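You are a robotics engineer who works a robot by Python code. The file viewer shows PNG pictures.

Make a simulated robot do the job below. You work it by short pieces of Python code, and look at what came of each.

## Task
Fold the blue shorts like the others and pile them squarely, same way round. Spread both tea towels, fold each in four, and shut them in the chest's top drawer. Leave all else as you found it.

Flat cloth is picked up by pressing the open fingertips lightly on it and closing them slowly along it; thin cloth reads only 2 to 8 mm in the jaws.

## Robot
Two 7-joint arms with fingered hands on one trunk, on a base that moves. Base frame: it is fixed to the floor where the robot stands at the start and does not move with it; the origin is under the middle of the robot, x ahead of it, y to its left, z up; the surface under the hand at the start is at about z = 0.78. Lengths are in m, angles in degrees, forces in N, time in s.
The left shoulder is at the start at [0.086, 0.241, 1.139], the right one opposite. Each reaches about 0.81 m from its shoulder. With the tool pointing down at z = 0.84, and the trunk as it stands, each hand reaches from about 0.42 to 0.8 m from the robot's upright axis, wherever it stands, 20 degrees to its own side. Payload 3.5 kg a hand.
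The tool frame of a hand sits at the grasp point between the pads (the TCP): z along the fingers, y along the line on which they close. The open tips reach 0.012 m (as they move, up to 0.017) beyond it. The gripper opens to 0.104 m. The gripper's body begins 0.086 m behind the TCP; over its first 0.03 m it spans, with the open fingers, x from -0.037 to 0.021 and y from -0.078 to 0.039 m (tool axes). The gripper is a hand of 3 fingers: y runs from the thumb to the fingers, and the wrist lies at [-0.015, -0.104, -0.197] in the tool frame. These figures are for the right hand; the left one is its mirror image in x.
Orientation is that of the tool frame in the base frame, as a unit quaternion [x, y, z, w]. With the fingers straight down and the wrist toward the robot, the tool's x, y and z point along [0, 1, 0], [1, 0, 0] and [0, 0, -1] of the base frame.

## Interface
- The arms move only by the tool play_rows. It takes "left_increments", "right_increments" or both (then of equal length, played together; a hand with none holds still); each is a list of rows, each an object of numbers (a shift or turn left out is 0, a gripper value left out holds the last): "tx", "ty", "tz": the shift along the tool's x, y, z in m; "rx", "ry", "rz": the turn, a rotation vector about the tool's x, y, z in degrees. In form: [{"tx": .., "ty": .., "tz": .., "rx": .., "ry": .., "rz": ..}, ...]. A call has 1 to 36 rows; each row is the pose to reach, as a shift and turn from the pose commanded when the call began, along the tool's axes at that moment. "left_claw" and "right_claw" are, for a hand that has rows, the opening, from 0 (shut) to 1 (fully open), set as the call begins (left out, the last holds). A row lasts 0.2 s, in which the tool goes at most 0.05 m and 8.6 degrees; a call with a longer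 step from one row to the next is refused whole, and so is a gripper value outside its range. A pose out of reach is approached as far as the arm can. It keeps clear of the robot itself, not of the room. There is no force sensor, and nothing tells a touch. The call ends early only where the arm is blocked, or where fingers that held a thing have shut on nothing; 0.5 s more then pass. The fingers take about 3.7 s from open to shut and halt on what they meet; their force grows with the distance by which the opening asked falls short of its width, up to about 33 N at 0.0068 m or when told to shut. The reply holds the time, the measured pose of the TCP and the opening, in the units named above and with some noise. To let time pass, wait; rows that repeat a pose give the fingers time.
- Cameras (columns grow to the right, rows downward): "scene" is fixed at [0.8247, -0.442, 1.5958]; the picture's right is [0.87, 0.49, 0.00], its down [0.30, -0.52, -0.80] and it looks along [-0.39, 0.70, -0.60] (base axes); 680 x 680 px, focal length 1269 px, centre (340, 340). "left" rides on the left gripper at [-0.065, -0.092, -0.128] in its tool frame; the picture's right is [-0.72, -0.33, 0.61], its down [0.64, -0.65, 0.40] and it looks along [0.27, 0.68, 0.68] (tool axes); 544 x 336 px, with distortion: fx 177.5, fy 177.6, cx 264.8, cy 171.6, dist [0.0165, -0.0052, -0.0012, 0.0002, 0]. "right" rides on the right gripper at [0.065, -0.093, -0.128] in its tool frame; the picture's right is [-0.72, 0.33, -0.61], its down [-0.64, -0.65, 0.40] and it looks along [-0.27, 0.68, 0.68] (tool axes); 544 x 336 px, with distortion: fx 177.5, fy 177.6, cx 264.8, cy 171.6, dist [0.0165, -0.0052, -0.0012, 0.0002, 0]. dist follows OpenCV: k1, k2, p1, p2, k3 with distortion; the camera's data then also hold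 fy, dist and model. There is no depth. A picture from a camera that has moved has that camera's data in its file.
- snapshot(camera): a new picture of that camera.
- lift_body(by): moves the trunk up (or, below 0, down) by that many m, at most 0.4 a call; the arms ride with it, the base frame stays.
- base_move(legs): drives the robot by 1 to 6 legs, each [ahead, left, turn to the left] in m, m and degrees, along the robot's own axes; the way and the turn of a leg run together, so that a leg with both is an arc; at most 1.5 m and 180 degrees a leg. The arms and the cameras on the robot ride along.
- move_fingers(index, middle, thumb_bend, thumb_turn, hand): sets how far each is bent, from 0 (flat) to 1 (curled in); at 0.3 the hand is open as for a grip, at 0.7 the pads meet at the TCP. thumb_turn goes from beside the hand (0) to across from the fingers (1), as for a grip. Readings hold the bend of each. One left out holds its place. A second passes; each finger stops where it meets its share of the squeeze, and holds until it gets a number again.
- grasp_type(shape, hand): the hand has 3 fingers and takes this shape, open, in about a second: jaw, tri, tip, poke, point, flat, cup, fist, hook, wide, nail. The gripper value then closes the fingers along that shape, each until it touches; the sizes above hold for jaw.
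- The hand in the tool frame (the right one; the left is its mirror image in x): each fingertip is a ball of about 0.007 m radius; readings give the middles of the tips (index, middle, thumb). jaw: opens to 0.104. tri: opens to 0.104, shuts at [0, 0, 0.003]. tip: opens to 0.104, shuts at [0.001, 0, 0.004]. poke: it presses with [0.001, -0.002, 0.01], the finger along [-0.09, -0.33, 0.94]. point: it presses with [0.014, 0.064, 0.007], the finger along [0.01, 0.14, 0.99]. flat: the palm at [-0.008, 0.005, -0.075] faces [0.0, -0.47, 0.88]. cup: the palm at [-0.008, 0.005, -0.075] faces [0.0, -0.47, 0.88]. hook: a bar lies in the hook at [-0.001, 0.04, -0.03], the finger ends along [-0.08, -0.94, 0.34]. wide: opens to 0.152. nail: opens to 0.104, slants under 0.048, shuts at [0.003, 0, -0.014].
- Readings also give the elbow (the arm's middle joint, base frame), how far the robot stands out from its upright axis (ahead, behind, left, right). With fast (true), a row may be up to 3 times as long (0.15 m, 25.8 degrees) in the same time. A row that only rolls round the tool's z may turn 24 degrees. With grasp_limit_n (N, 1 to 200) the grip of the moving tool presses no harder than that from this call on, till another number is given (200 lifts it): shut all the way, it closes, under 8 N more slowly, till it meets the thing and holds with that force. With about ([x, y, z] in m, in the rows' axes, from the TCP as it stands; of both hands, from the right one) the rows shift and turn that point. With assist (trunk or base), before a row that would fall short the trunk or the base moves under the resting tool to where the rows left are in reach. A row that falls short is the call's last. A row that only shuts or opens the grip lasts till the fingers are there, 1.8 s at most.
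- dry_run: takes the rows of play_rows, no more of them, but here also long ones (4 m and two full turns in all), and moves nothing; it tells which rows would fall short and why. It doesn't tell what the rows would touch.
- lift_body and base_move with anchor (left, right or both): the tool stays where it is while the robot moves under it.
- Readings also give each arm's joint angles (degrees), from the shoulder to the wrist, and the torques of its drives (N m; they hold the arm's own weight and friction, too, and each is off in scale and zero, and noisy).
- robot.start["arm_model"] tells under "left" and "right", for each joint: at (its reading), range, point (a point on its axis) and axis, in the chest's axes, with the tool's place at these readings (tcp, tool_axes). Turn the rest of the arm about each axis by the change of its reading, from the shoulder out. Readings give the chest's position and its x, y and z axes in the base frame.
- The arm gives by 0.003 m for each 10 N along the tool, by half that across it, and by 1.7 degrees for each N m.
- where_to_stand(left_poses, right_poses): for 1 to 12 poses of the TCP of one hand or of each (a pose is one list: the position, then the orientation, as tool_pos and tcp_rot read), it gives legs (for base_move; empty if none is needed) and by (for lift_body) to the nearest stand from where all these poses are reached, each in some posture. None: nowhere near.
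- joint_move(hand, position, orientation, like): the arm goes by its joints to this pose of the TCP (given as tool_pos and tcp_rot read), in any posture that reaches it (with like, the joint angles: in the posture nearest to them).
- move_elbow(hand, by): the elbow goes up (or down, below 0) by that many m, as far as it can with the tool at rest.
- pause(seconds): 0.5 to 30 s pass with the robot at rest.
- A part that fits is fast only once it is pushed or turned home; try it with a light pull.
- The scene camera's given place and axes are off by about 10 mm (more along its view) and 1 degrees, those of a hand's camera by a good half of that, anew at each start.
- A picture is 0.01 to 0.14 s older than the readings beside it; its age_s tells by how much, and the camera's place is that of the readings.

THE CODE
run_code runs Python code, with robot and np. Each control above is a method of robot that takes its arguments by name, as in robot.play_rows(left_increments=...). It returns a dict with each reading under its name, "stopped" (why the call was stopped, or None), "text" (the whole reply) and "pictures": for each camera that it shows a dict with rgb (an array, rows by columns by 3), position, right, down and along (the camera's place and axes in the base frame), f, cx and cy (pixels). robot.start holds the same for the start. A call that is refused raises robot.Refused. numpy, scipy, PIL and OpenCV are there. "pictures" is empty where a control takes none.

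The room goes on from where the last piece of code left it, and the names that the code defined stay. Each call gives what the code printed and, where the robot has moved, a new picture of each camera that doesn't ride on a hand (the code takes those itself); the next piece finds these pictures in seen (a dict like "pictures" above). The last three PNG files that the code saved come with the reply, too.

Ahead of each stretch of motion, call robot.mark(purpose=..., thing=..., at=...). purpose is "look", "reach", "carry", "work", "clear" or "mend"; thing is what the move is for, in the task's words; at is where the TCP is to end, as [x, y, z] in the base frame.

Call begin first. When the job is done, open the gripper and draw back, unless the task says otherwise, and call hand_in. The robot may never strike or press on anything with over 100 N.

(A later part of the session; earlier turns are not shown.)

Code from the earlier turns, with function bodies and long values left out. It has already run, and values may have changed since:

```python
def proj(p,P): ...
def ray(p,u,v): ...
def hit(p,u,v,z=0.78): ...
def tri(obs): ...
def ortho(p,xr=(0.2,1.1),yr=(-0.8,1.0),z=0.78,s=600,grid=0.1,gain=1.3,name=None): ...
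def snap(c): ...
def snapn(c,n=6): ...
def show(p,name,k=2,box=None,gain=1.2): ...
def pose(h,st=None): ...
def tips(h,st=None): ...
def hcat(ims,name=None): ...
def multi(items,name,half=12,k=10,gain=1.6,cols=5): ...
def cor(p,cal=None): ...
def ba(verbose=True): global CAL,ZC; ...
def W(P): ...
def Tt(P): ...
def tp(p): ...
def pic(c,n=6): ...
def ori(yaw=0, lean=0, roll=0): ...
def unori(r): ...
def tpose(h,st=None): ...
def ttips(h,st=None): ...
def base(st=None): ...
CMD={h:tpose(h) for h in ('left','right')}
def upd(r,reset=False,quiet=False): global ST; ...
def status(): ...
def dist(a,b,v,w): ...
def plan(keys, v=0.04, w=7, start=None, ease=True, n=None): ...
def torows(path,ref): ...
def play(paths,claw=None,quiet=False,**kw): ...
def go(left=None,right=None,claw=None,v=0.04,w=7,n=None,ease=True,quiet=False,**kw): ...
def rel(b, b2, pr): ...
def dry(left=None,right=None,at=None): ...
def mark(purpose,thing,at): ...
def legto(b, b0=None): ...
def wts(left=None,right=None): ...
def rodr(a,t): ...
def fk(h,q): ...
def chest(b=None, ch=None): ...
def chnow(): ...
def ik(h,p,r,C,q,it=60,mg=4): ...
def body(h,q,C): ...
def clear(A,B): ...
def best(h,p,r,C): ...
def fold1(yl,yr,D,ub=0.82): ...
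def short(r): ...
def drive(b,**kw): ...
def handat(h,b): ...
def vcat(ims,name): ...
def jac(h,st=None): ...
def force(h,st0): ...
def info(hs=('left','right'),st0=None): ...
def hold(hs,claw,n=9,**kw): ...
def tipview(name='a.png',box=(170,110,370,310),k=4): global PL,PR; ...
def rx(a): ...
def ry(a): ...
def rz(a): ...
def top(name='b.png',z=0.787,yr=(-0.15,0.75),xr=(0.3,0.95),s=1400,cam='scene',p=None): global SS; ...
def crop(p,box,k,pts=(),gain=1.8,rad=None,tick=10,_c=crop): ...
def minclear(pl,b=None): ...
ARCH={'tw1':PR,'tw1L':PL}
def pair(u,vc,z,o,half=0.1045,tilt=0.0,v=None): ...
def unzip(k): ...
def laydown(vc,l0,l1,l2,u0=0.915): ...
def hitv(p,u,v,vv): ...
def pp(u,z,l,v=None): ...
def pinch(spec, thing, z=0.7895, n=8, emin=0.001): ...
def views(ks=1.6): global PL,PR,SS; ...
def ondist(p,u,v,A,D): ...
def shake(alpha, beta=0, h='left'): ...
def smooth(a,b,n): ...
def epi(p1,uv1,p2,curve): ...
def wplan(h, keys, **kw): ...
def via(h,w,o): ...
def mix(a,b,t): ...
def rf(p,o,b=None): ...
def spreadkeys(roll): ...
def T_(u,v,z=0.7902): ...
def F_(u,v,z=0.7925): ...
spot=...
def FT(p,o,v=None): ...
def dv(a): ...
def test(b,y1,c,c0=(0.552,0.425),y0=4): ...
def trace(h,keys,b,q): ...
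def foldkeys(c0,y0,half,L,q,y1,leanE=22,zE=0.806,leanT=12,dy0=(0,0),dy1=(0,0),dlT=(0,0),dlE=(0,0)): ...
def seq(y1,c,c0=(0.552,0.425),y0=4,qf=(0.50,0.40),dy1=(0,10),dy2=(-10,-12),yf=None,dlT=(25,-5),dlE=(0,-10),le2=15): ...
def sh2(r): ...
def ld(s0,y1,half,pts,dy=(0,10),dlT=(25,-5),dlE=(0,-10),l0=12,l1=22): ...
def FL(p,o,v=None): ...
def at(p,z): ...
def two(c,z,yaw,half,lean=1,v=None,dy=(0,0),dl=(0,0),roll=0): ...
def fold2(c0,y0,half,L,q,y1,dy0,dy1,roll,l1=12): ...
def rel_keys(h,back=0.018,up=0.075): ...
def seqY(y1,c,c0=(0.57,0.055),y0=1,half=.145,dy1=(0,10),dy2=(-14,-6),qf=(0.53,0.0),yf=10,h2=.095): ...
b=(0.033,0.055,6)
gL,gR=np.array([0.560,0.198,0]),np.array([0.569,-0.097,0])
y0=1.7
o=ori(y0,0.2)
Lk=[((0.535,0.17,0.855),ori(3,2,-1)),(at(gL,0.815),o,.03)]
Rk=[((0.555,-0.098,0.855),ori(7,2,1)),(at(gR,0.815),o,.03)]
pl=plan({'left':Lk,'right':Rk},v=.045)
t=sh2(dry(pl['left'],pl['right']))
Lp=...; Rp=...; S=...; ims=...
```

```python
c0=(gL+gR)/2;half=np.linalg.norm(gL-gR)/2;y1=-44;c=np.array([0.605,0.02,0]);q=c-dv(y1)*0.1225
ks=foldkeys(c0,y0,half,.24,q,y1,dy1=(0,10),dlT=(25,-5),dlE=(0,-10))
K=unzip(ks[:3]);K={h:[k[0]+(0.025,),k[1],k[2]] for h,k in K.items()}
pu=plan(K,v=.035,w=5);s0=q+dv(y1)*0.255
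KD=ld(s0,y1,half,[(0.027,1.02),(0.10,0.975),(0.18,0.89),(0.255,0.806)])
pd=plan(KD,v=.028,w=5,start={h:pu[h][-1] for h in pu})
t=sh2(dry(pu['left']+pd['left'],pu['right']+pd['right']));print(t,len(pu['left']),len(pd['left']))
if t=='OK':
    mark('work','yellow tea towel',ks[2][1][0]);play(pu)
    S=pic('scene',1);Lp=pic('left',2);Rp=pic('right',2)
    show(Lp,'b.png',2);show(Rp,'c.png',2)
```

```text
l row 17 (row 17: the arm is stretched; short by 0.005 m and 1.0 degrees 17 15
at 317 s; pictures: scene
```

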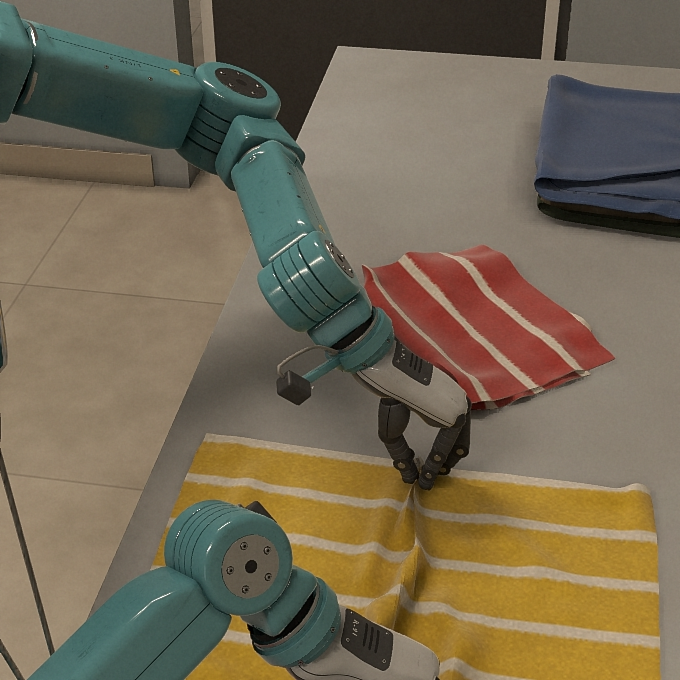

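```python
c=np.array([0.596,0.025,0]);q=c-dv(y1)*0.1225
ks=foldkeys(c0,y0,half,.24,q,y1,dy1=(0,10),dlT=(27,-5),dlE=(0,-10))
K=unzip(ks[:3]);K={h:[k[0]+(0.025,),k[1],k[2]] for h,k in K.items()}
pu=plan(K,v=.035,w=5);s0=q+dv(y1)*0.255
KD=ld(s0,y1,half,[(0.027,1.02),(0.10,0.975),(0.18,0.89),(0.255,0.806)],dlT=(27,-5))
pd=plan(KD,v=.028,w=5,start={h:pu[h][-1] for h in pu})
t=sh2(dry(pu['left']+pd['left'],pu['right']+pd['right']));print(t,len(pu['left']),len(pd['left']))
if t=='OK':
    mark('work','yellow tea towel',ks[2][1][0]);play(pu)
    S=pic('scene',1);Lp=pic('left',2);Rp=pic('right',2)
    show(Lp,'b.png',2);show(Rp,'c.png',2)
```

```text
OK 17 15
left [0.7935 0.0396 1.0555] [-43.8  38.9   0. ] err mm [-0.3  0.5  0.5] w 0.0 tipz [1.0543 1.0552 1.0472] elb [0.39 0.29 1.12]
right [ 0.5885 -0.1736  1.0555] [-33.9   6.9   0.1] err mm [-0.3 -0.5  0.5] w 0.0 tipz [1.0527 1.0519 1.0512] elb [ 0.38 -0.36  1.15]
t 320.9 base [0.033  0.0531 6.2   ] chest [0.0965 0.0606 1.1425]
at 322 s; pictures: scene, b.png, c.png
```

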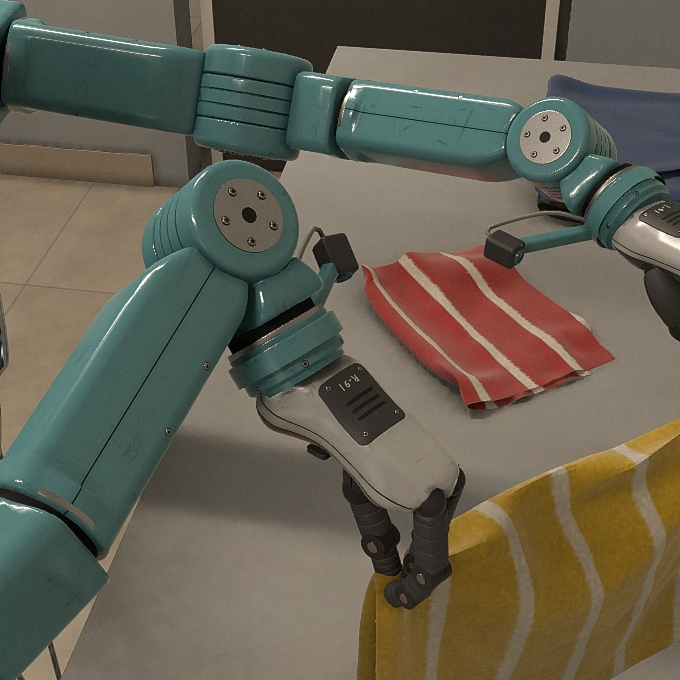

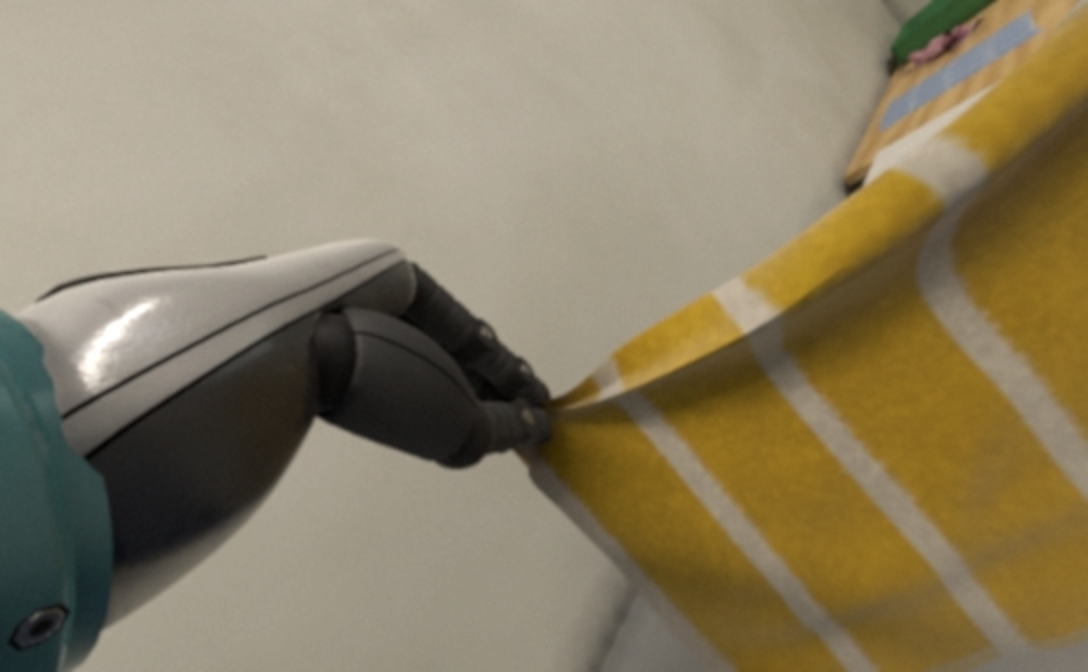

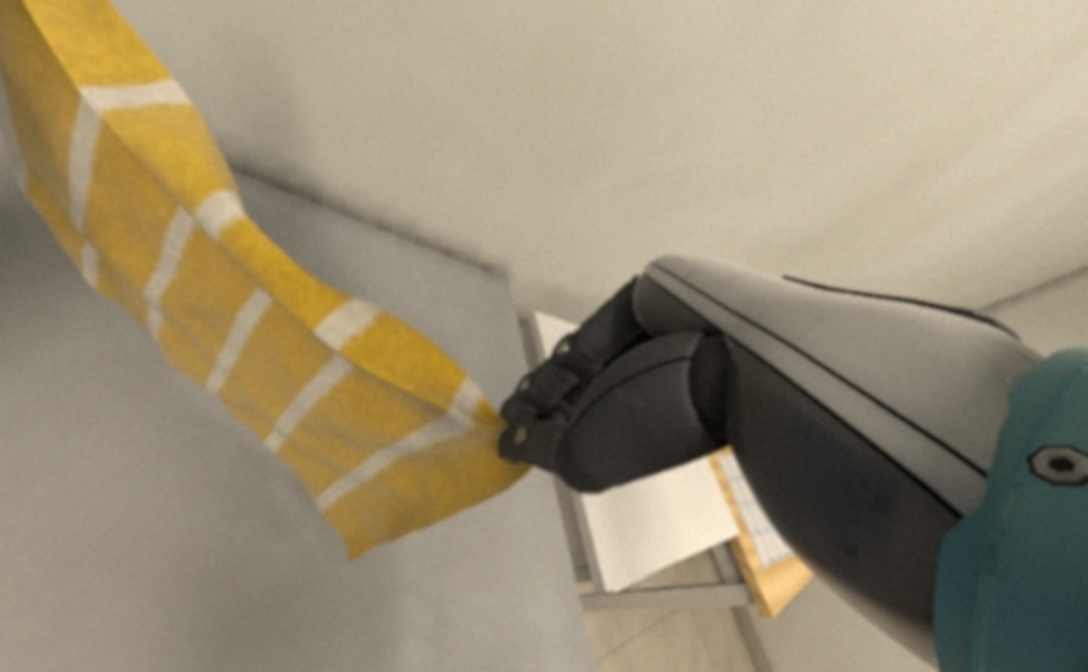

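```python
ARCH['chest3']=Rp
mark('work','yellow tea towel',KD['right'][-1][0]);play(pd)
S=pic('scene',4);Lp=pic('left',3);Rp=pic('right',3)
ims=[top(None,p=p,yr=(-0.22,0.3),xr=(0.33,0.85),s=950,z=0.785) for p in (S,Lp,Rp)];hcat(ims,'a.png');show(Lp,'b.png',2);show(Rp,'c.png',2)
```

```text
left [0.6104 0.2172 0.806 ] [-43.7  21.9  -0. ] err mm [-0.   0.9  0. ] w 0.0 tipz [0.8034 0.804  0.7999] elb [0.29 0.51 1.03]
right [0.4054 0.0036 0.8061] [-33.9  11.9   0.3] err mm [-0.  -0.3  0.1] w 0.0 tipz [0.803  0.8026 0.8008] elb [ 0.44 -0.11  1.12]
t 325.5 base [0.033  0.0531 6.2   ] chest [0.0964 0.0605 1.1424]
at 325 s; pictures: scene, a.png, b.png, c.png
```

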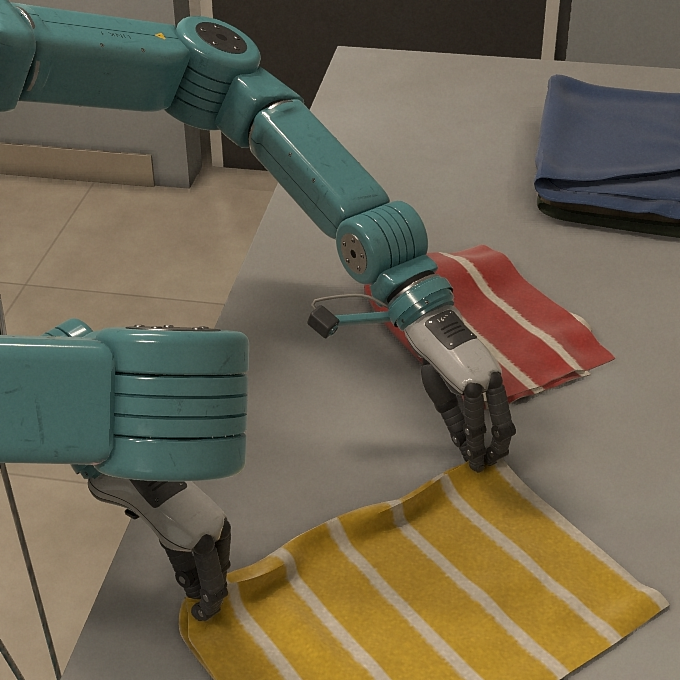

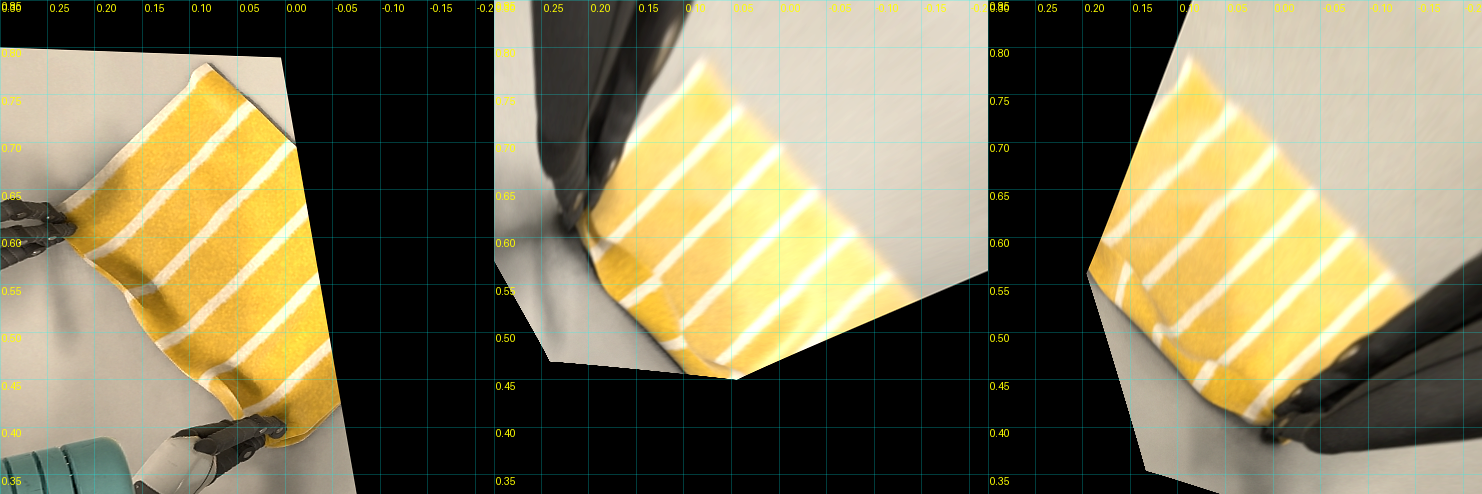

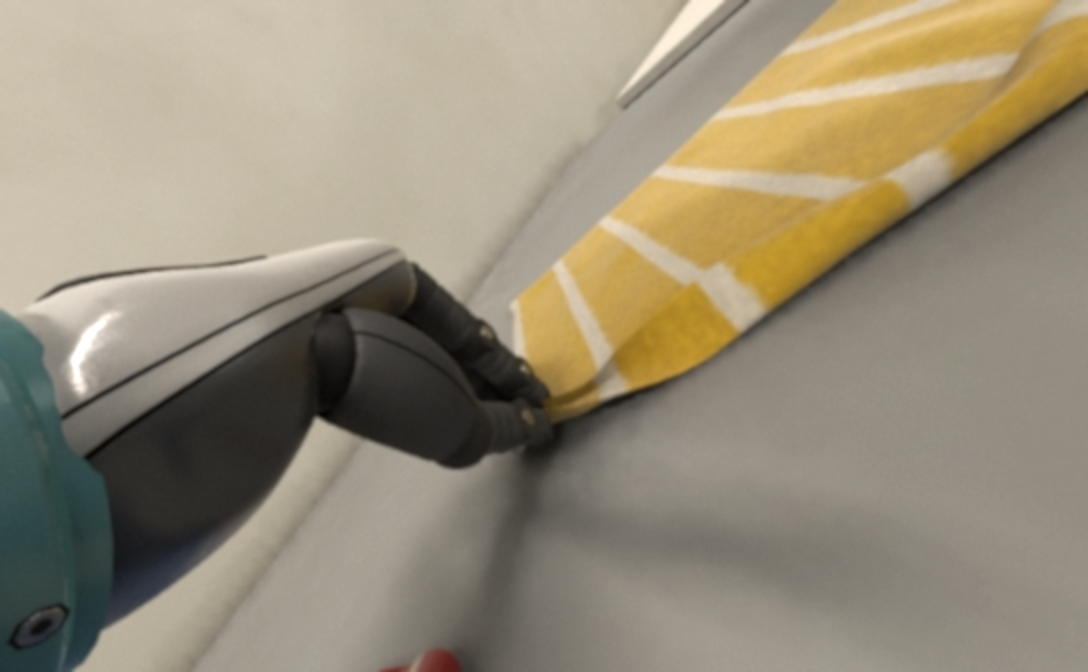

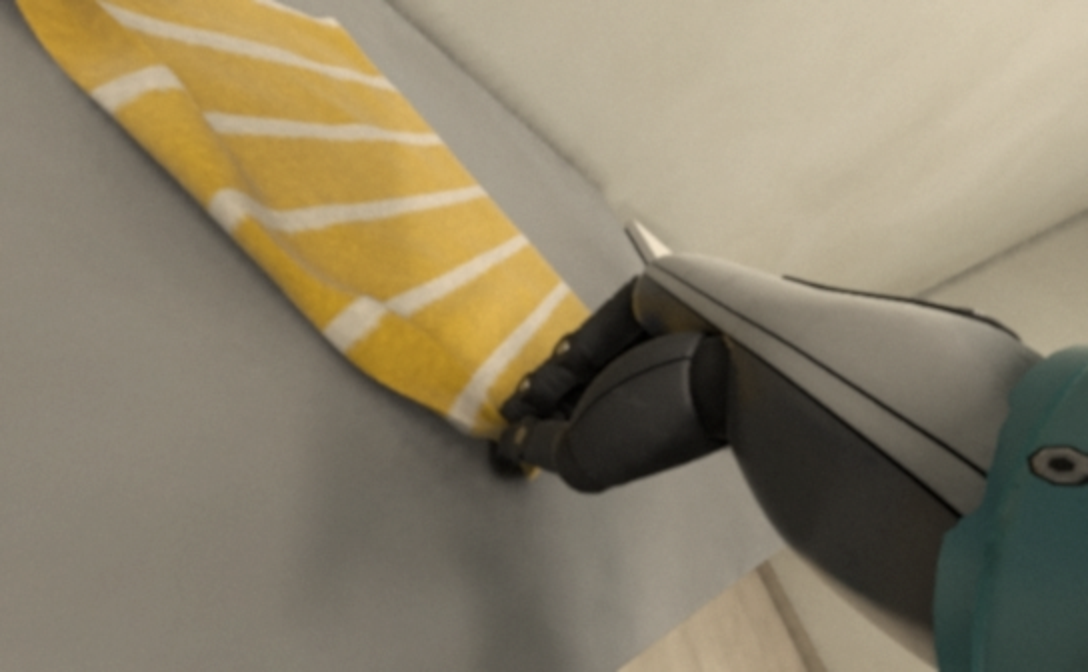

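```python
d1=dv(y1)
Lk=[(CMD['left'][0]-d1*0.010+[0,0,.003],ori(-44,16),.0022),(CMD['left'][0]-d1*0.010+[0,0,.03],ori(-42,6),.015),((0.585,0.195,0.875),ori(-25,2))]
Rk=[(CMD['right'][0]-d1*0.008+[0,0,.002],ori(-34,5),.0022),(CMD['right'][0]-d1*0.004+[0,0,.03],ori(-32,0),.015),((0.47,-0.04,0.88),ori(-15,0))]
pl=plan({'left':Lk,'right':Rk},w=6,ease=False);t=sh2(dry(pl['left'],pl['right']));print(t,len(pl['left']))
if t=='OK':
    mark('clear','yellow tea towel',Rk[-1][0]);play(pl,claw={'left':.42,'right':.42})
    S=pic('scene',6);Lp=pic('left',4);Rp=pic('right',4)
    ims=[top(None,p=p,yr=(-0.22,0.3),xr=(0.33,0.85),s=950,z=0.785) for p in (S,Lp,Rp)];hcat(ims,'a.png');show(Lp,'b.png',2);show(Rp,'c.png',2)
```

```text
OK 10
left [0.5852 0.1963 0.8748] [-24.9   2.2   0. ] err mm [ 0.2  1.3 -0.2] w 0.0442 tipz [0.8718 0.8723 0.8709] elb [0.33 0.48 1.09]
right [ 0.4701 -0.04    0.88  ] [-14.8  -0.2   0.1] err mm [ 0.1 -0.   0. ] w 0.0442 tipz [0.8752 0.8763 0.8775] elb [ 0.42 -0.27  1.21]
t 328.1 base [0.033  0.0532 6.2   ] chest [0.0965 0.0608 1.1426]
at 328 s; pictures: scene, a.png, b.png, c.png
```

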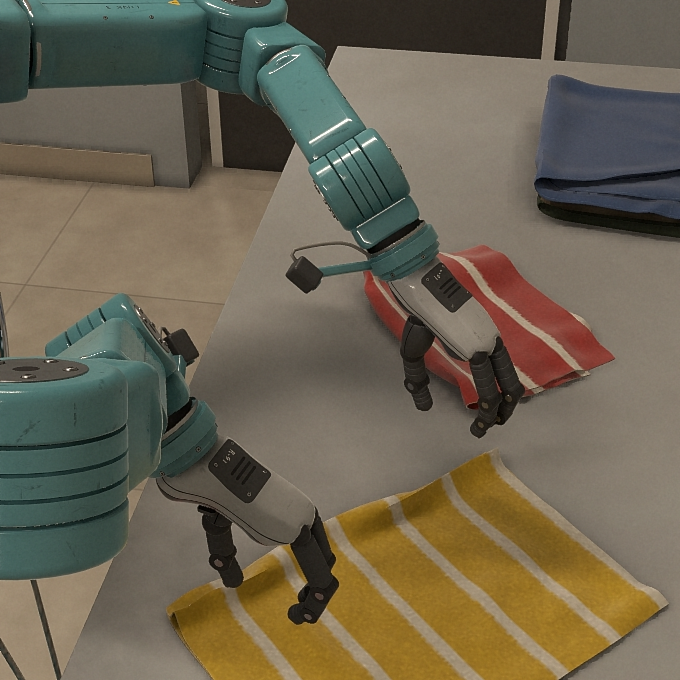

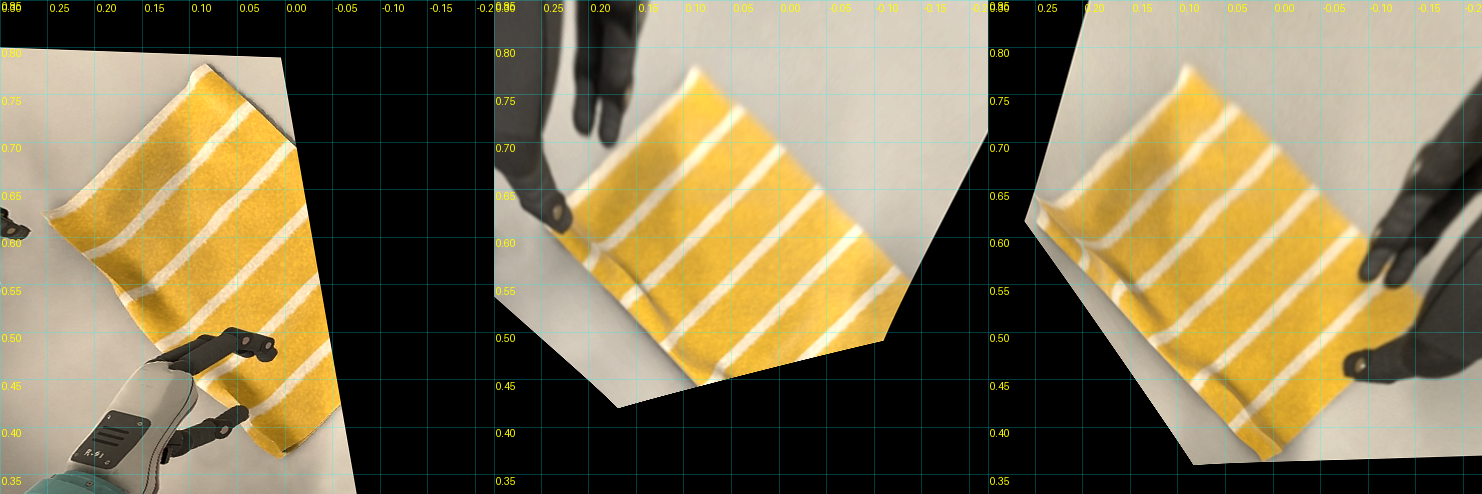

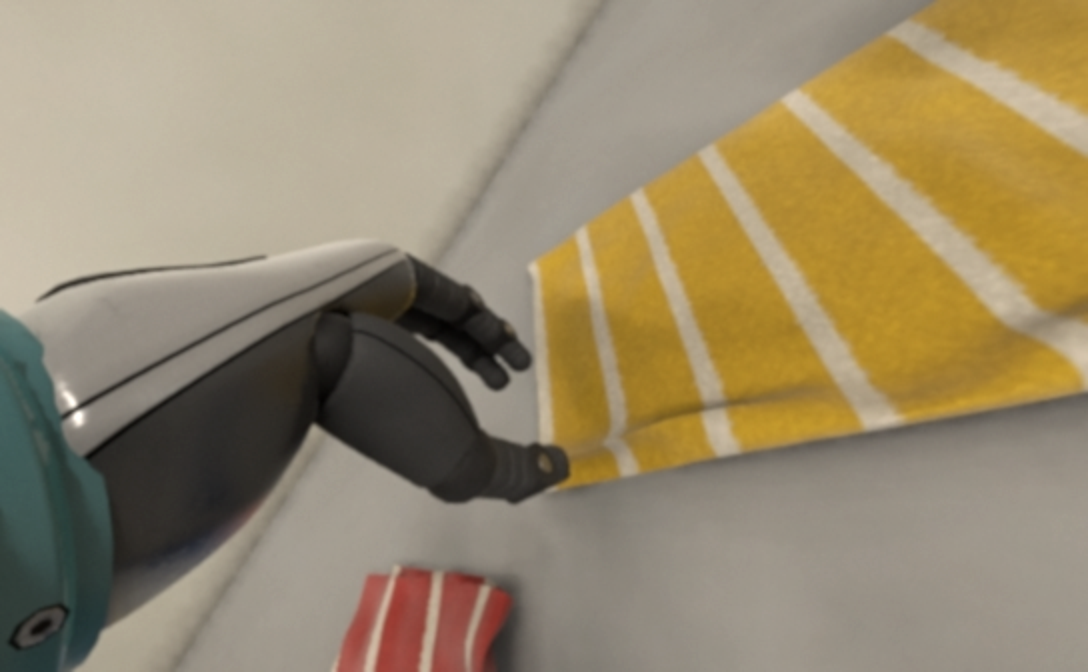

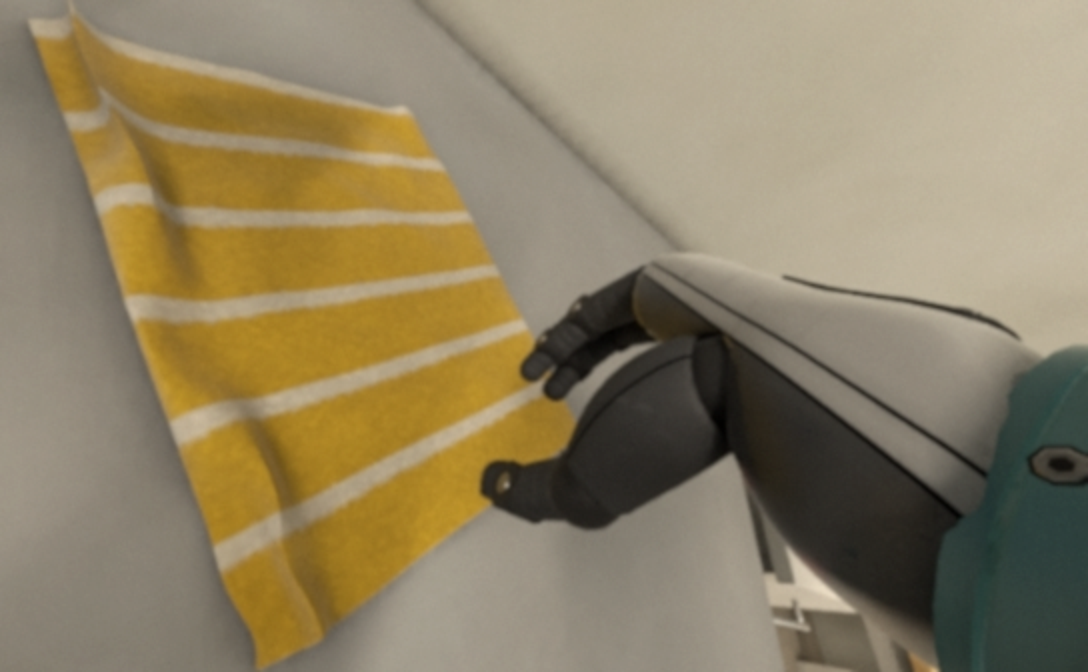

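```python
ARCH['chest4']=Rp
gL=np.array([0.49,0.1275,0])+0.021*dv(-43.5);gR=np.array([0.6595,-0.0335,0])-0.021*dv(-43.5)
c0=(gL+gR)/2;half=np.linalg.norm(gL-gR)/2;y0=np.degrees(np.arctan2(*(gL-gR)[[1,0]]))-90;print(gL,gR,half,y0)
ok=None
for dy0,roll in [((-6,1),2),((-9,-2),2),((-12,-5),2),((-15,-8),2)]:
    pre=two(c0,0.825,y0,half,0,dy=dy0,roll=roll,v=.03);dwn=two(c0,0.789,y0,half,0,dy=dy0,roll=roll)
    Lk=[((0.53,0.15,0.87),ori(15,0,-1)),pre[0]];Rk=[((0.60,-0.05,0.87),ori(22,0,1)),pre[1]]
    pl=plan({'left':Lk,'right':Rk},v=.045);t=sh2(dry(pl['left']+[dwn[0]],pl['right']+[dwn[1]]));print(dy0,t,len(pl['left']),minclear(pl))
    if t=='OK':ok=1;break
if ok:
    mark('reach','yellow tea towel',at(gR,0.79));play(pl,claw={'left':.5,'right':.5},quiet=True)
    Rp=pic('right',4);Lp=pic('left',4)
    hcat([spot(Lp,'left',z=.79,r=.08),spot(Rp,'right',z=.784,r=.08)],'a.png');show(Lp,'b.png',2);status()
```

```text
[0.5052 0.113  0.    ] [ 0.6443 -0.019   0.    ] 0.09588803682400208 46.46738299457576
(-6, 1) OK 11 0.032
left [0.5047 0.1141 0.825 ] [40.4  0.  -1.9] err mm [-0.5  1.1 -0. ] w 0.0508 tipz [0.821  0.8212 0.8215] elb [0.37 0.34 1.04]
right [ 0.6442 -0.0189  0.8252] [47.6 -0.1  2. ] err mm [-0.   0.1  0.2] w 0.051 tipz [0.8215 0.8207 0.8215] elb [ 0.42 -0.29  1.15]
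t 330.8 base [0.033  0.0531 6.2   ] chest [0.0959 0.0606 1.1436]
at 331 s; pictures: scene, a.png, b.png
```

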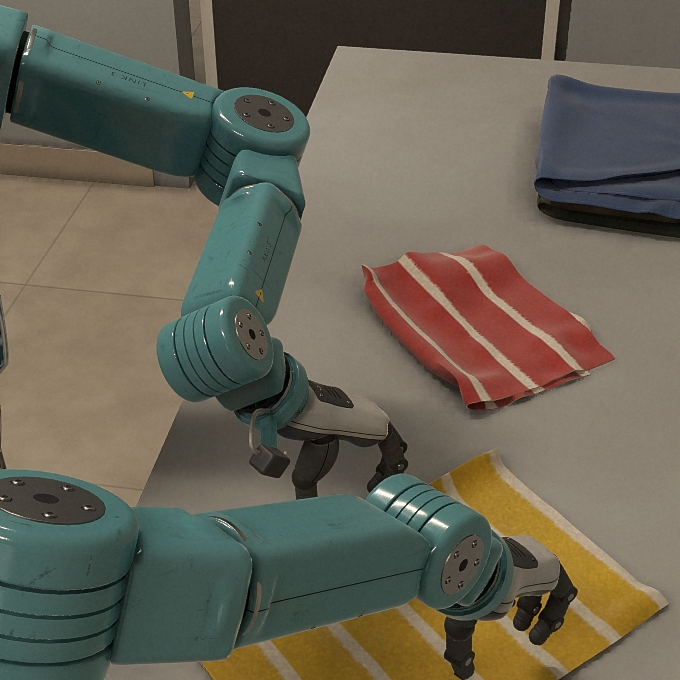

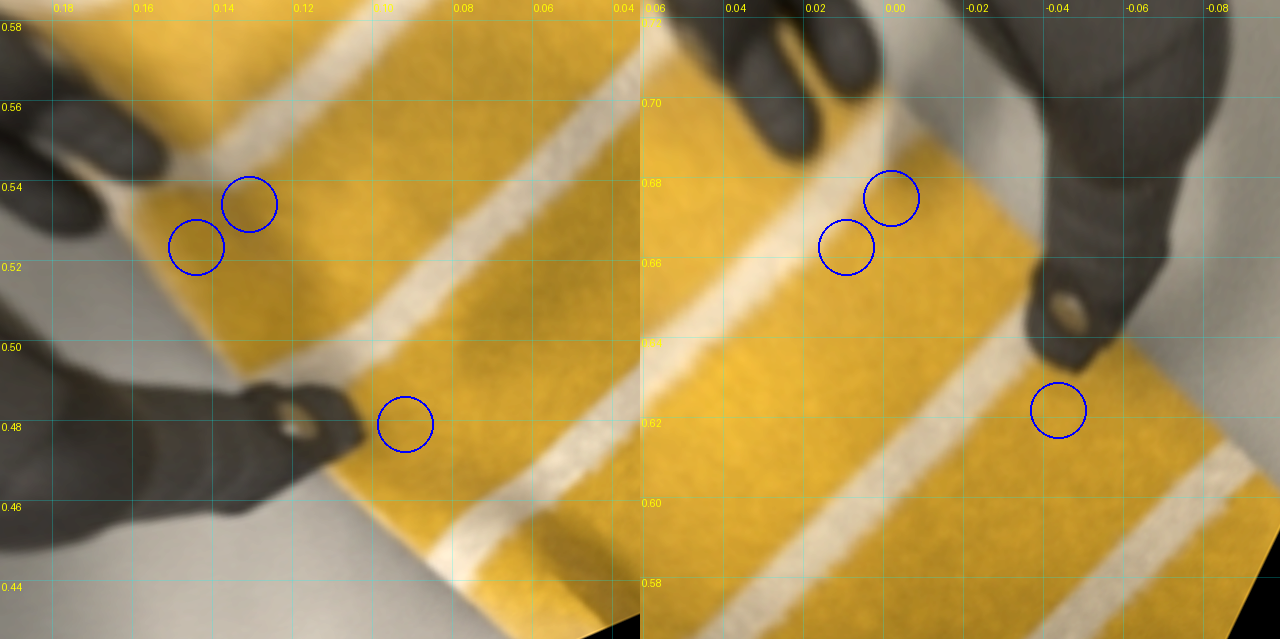

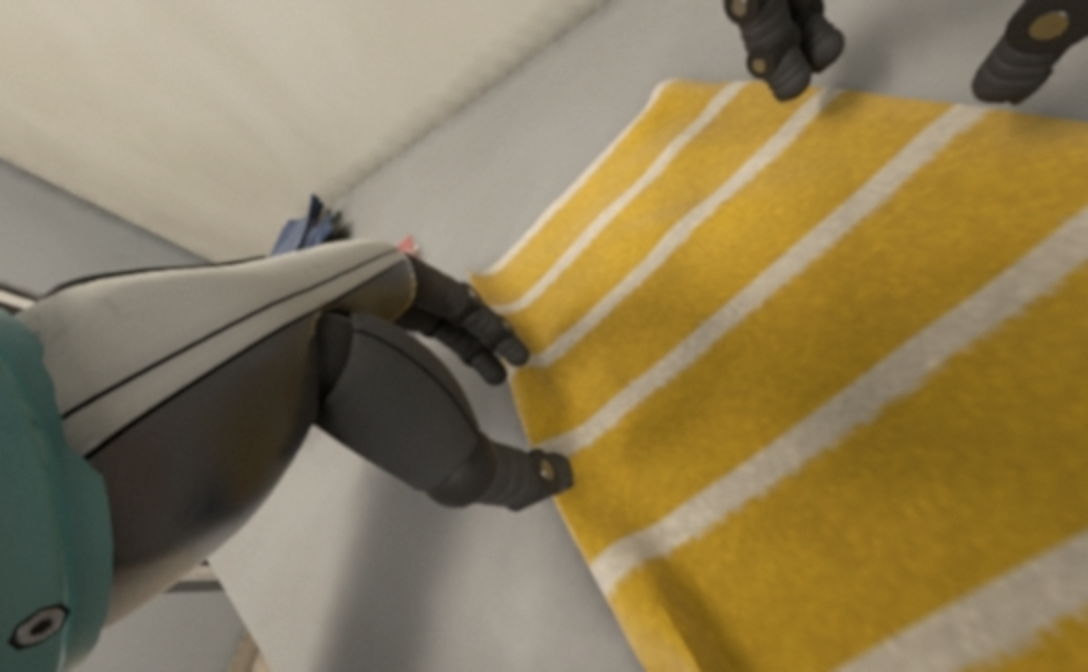

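```python
oL,oR=pre[0][1],pre[1][1];sft=-0.001*dv(y0)
print(pinch({'left':(gL+sft+0.003*dv(-43.5),oL),'right':(gR+sft,oR)},'yellow tea towel',z=0.7898,n=9))
Rp=pic('right',3);Lp=pic('left',3);show(Lp,'b.png',2);show(Rp,'c.png',2)
gL2,gR2=CMD['left'][0]*[1,1,0],CMD['right'][0]*[1,1,0];c0=(gL2+gR2)/2;half=np.linalg.norm(gL2-gR2)/2
for qq,y1,l1 in [((0.52,-0.06),0,15),((0.52,-0.04),8,15),((0.52,-0.03),15,15),((0.52,-0.02),22,15)]:
    up,dn=fold2(c0,y0,half,0.175,qq,y1,dy0,(-4,4),roll,l1)
    pu=plan(unzip(up),v=.03,w=6);pd=plan(unzip(dn),v=.025,start={h:pu[h][-1] for h in pu})
    t=sh2(dry(pu['left']+pd['left'],pu['right']+pd['right']));print(qq,y1,t,len(pu['left']),len(pd['left']),minclear({h:pu[h]+pd[h] for h in pu}))
    if t=='OK':break
```

```text
left cmdz 0.7898 err [0.9 0.4 2.7] w 0.0517 tips [[33.1, 4.2], [33.4, 3.5], [-34.1, 3.5]] low [0.7817 0.7818 0.7818] F 
  right cmdz 0.7898 err [0.6 0.3 3.5] w 0.0515 tips [[33.2, 3.9], [32.4, 2.7], [-34.6, 3.3]] low [0.7827 0.7834 0.7829] F 
  left cmdz 0.7898 err [0.1 0.2 2.5] w 0.0 tips [[-0.1, 2.6], [2.5, 3.7], [-13.0, 3.3]] low [0.7829 0.7812 0.7819] F 
  right cmdz 0.7898 err [0.1 0.7 4.3] w 0.0 tips [[2.4, 3.8], [2.0, 3.4], [-13.5, 2.0]] low [0.7835 0.7833 0.7851] F 
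True
(0.52, -0.06) 0 r row 24, 25, 26, 27 (row 24: joint 5 at its end (1 is at the shoulder); short by 0.006 m and 0.0 degrees 14 13 0.029
(0.52, -0.04) 8 r row 24, 25, 26 (row 24: joint 5 at its end (1 is at the shoulder); short by 0.007 m and 0.0 degrees 13 13 0.029
(0.52, -0.03) 15 OK 12 13 0.03
at 340 s; pictures: scene, b.png, c.png
```

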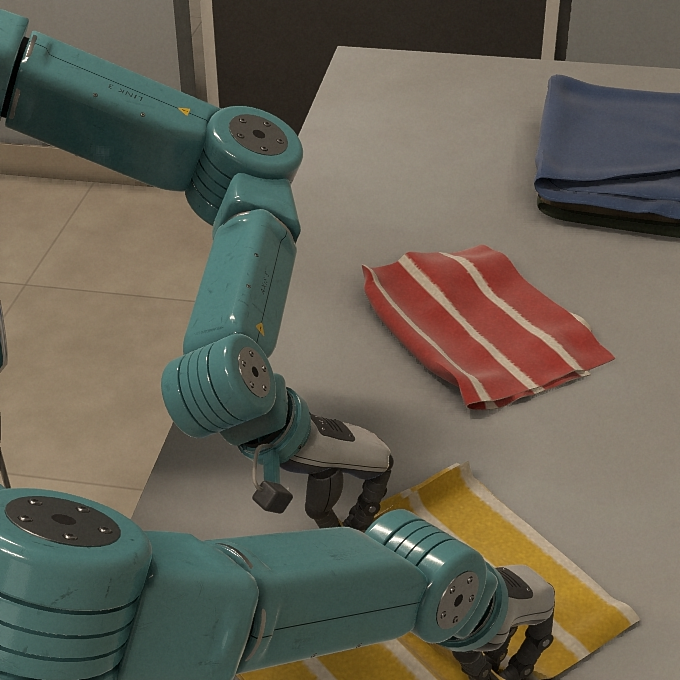

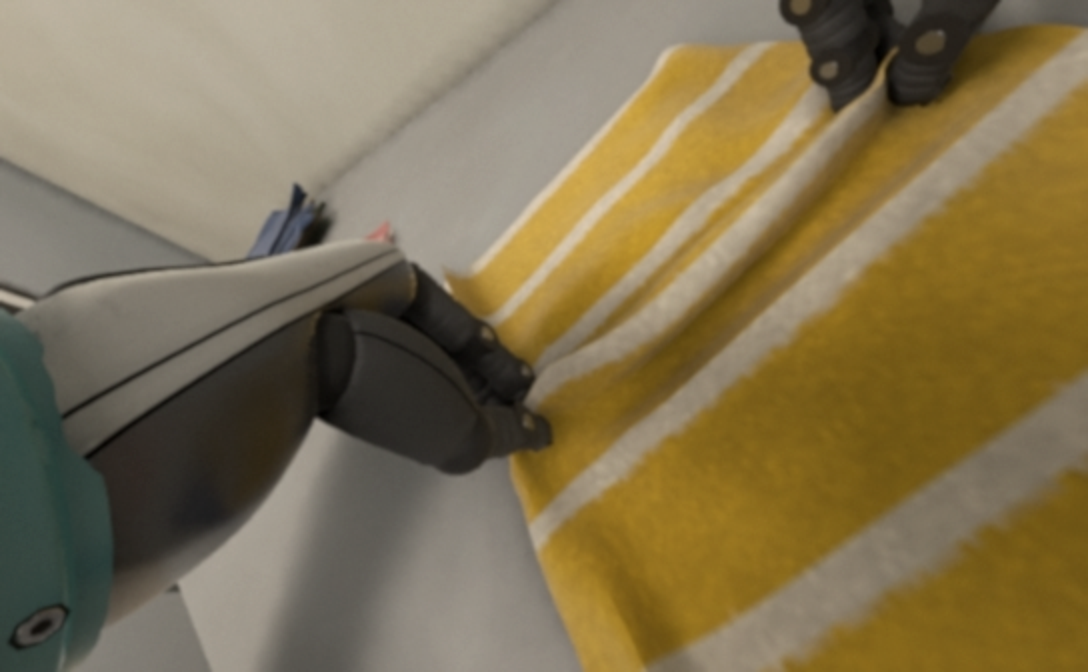

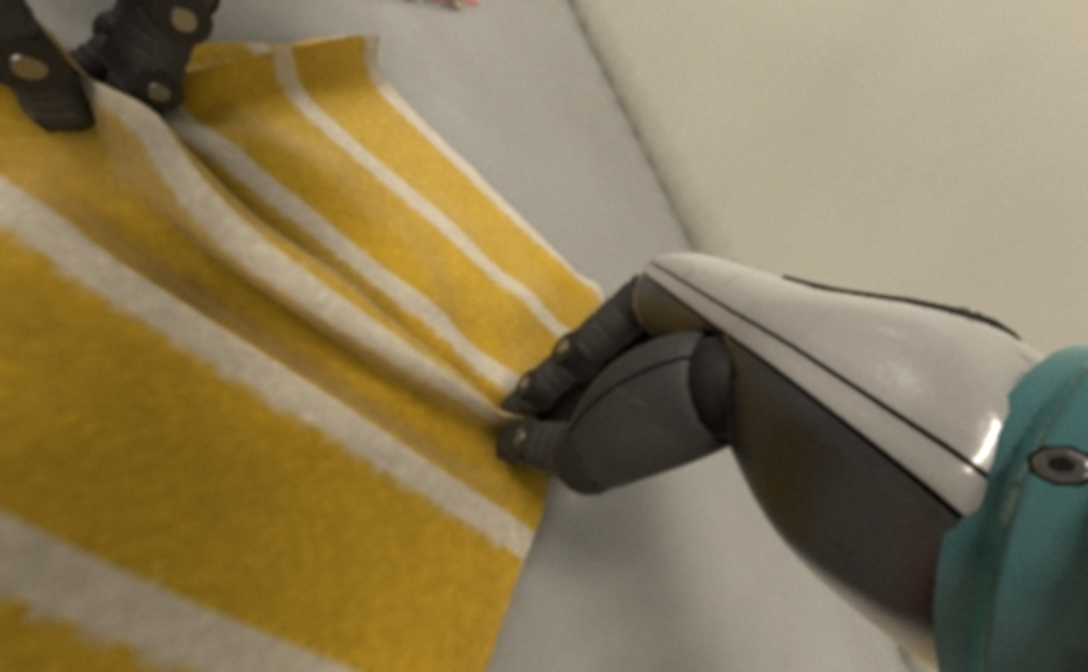

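```python
mark('work','yellow tea towel',up[-1][1][0]);play(pu)
S=pic('scene',1);Lp=pic('left',1);Rp=pic('right',1)
show(Lp,'b.png',2);show(Rp,'c.png',2)
```

```text
left [0.6764 0.1104 0.9901] [11.   7.9 -1.8] err mm [0.2 0.8 0.1] w 0.0 tipz [0.9877 0.9856 0.985 ] elb [0.39 0.34 1.17]
right [ 0.7245 -0.0725  0.9901] [19.3  8.2  2.1] err mm [-0.6  0.3  0.1] w 0.0 tipz [0.9865 0.9864 0.9854] elb [ 0.4  -0.31  1.23]
t 342.8 base [0.033  0.0531 6.2   ] chest [0.0964 0.0605 1.1426]
at 345 s; pictures: scene, b.png, c.png
```

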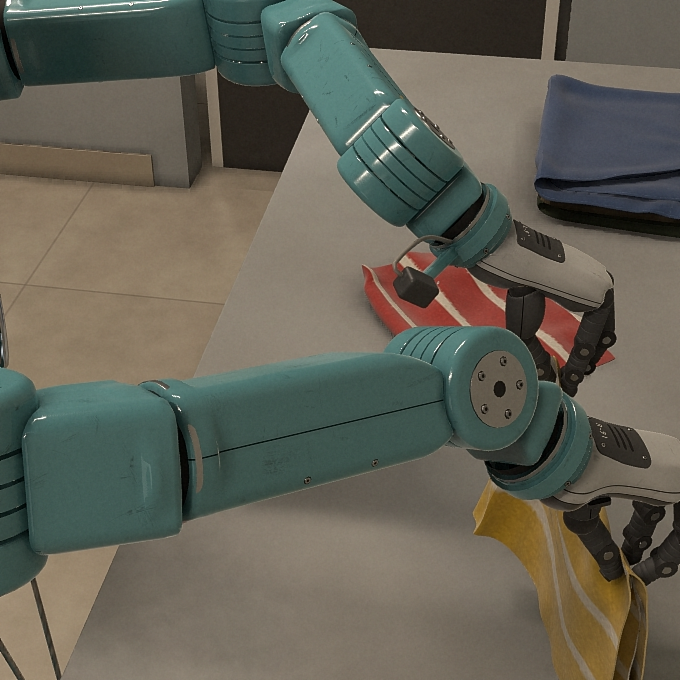

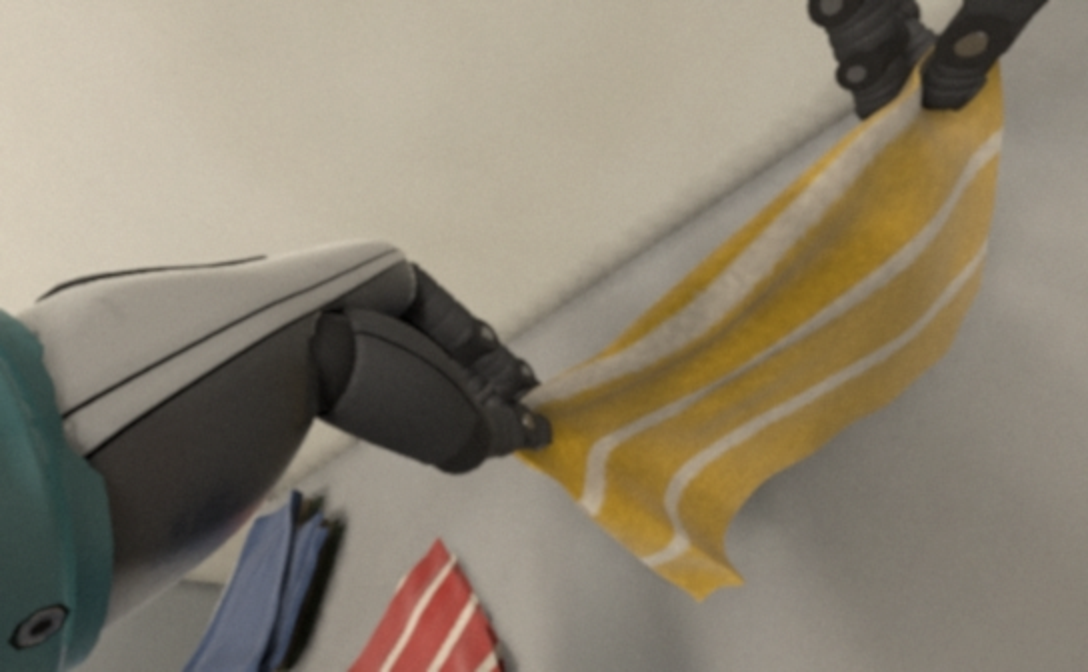

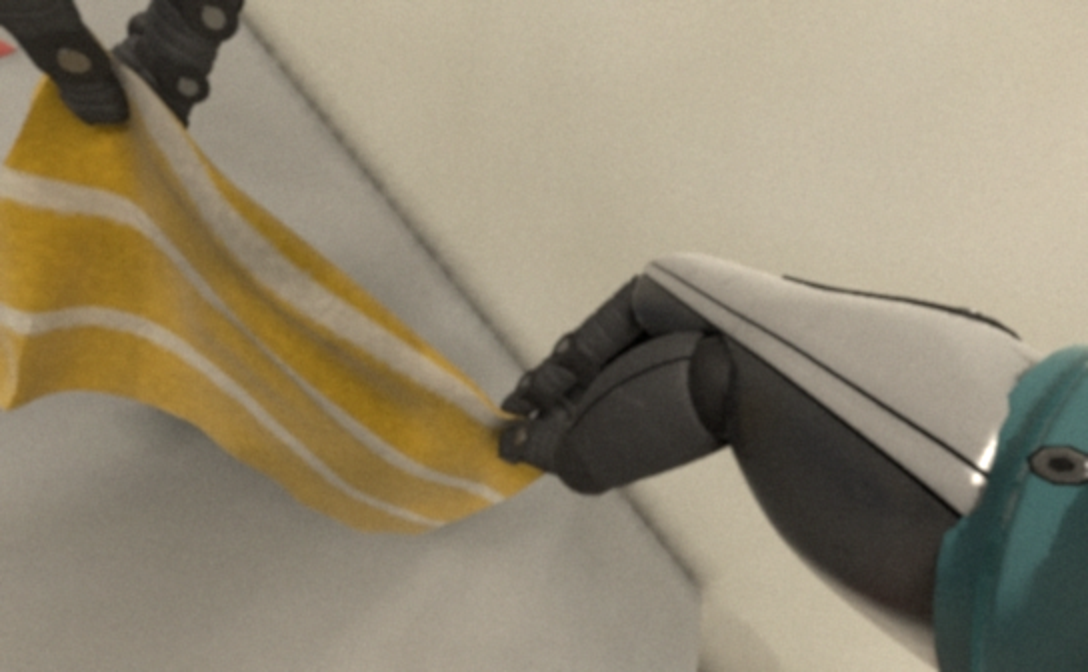

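```python
S=pic('scene',4);Lp=pic('left',4);Rp=pic('right',4)
hcat([crop(S,(440,400,680,680),3,gain=1.9),crop(Lp,(230,130,520,336),3,gain=1.5)],'a.png')
print(tri([(tp(S),474,513),(tp(Lp),350,300)]),tri([(tp(S),475,533),(tp(Lp),372,293)]),ttips('left').mean(0))
```

```text
(array([0.613 , 0.11  , 0.8365]), [array([-1.8,  0.3]), array([-0.9, -1.5])]) (array([0.6153, 0.0828, 0.84  ]), [array([-2.8,  0.4]), array([-1.6, -2.3])]) [0.6727 0.1121 0.9861]
at 345 s; pictures: a.png
```

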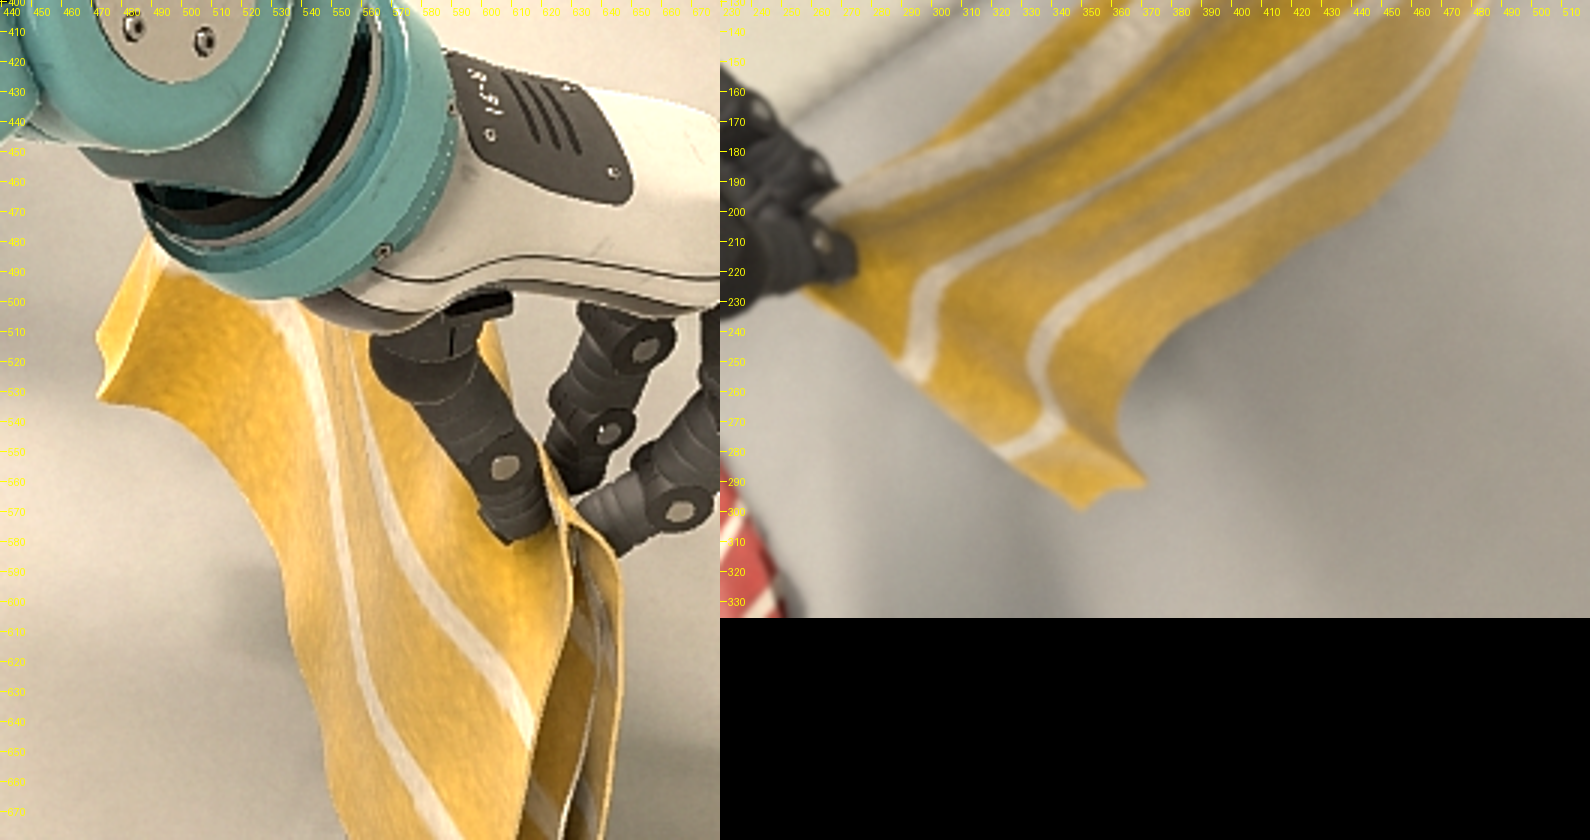

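```python
def down2(s,y1,half,D,pts,dy,roll):
    return unzip([two(s-dv(y1)*D*f,z,y1,half,ln,dy=dy,dl=(dl,0),roll=roll) for f,z,ln,dl in pts])
s=(CMD['left'][0]+CMD['right'][0])/2*[1,1,0]
for y1_,D in [(15,0.20),(20,0.20),(25,0.2)]:
    KD=down2(s,y1_,half,D,[(.10,0.96,14,10),(.42,0.925,20,14),(.74,0.868,20,8),(1,0.809,18,2)],(-4,4),roll)
    pd=plan(KD,v=.027,w=7);t=sh2(dry(pd['left'],pd['right']));print(y1_,t,len(pd['left']),minclear(pd))
    if t=='OK':break
if t=='OK':
    y1=y1_;mark('work','yellow tea towel',KD['right'][-1][0]);play(pd)
    S=pic('scene',4);Lp=pic('left',2);Rp=pic('right',2);show(Lp,'b.png',2);show(Rp,'c.png',2)
```

```text
15 OK 13 0.033
left [0.4825 0.0579 0.8088] [11.1 19.9 -2. ] err mm [-0.5  0.  -0.2] w 0.0 tipz [0.8065 0.8048 0.8012] elb [0.38 0.3  1.05]
right [ 0.5318 -0.1248  0.8093] [19.2 18.3  1.7] err mm [-0.1 -0.2  0.3] w 0.0 tipz [0.8066 0.8063 0.8025] elb [ 0.18 -0.39  0.93]
t 348.3 base [0.033  0.0531 6.2   ] chest [0.0962 0.0605 1.143 ]
at 348 s; pictures: scene, b.png, c.png
```

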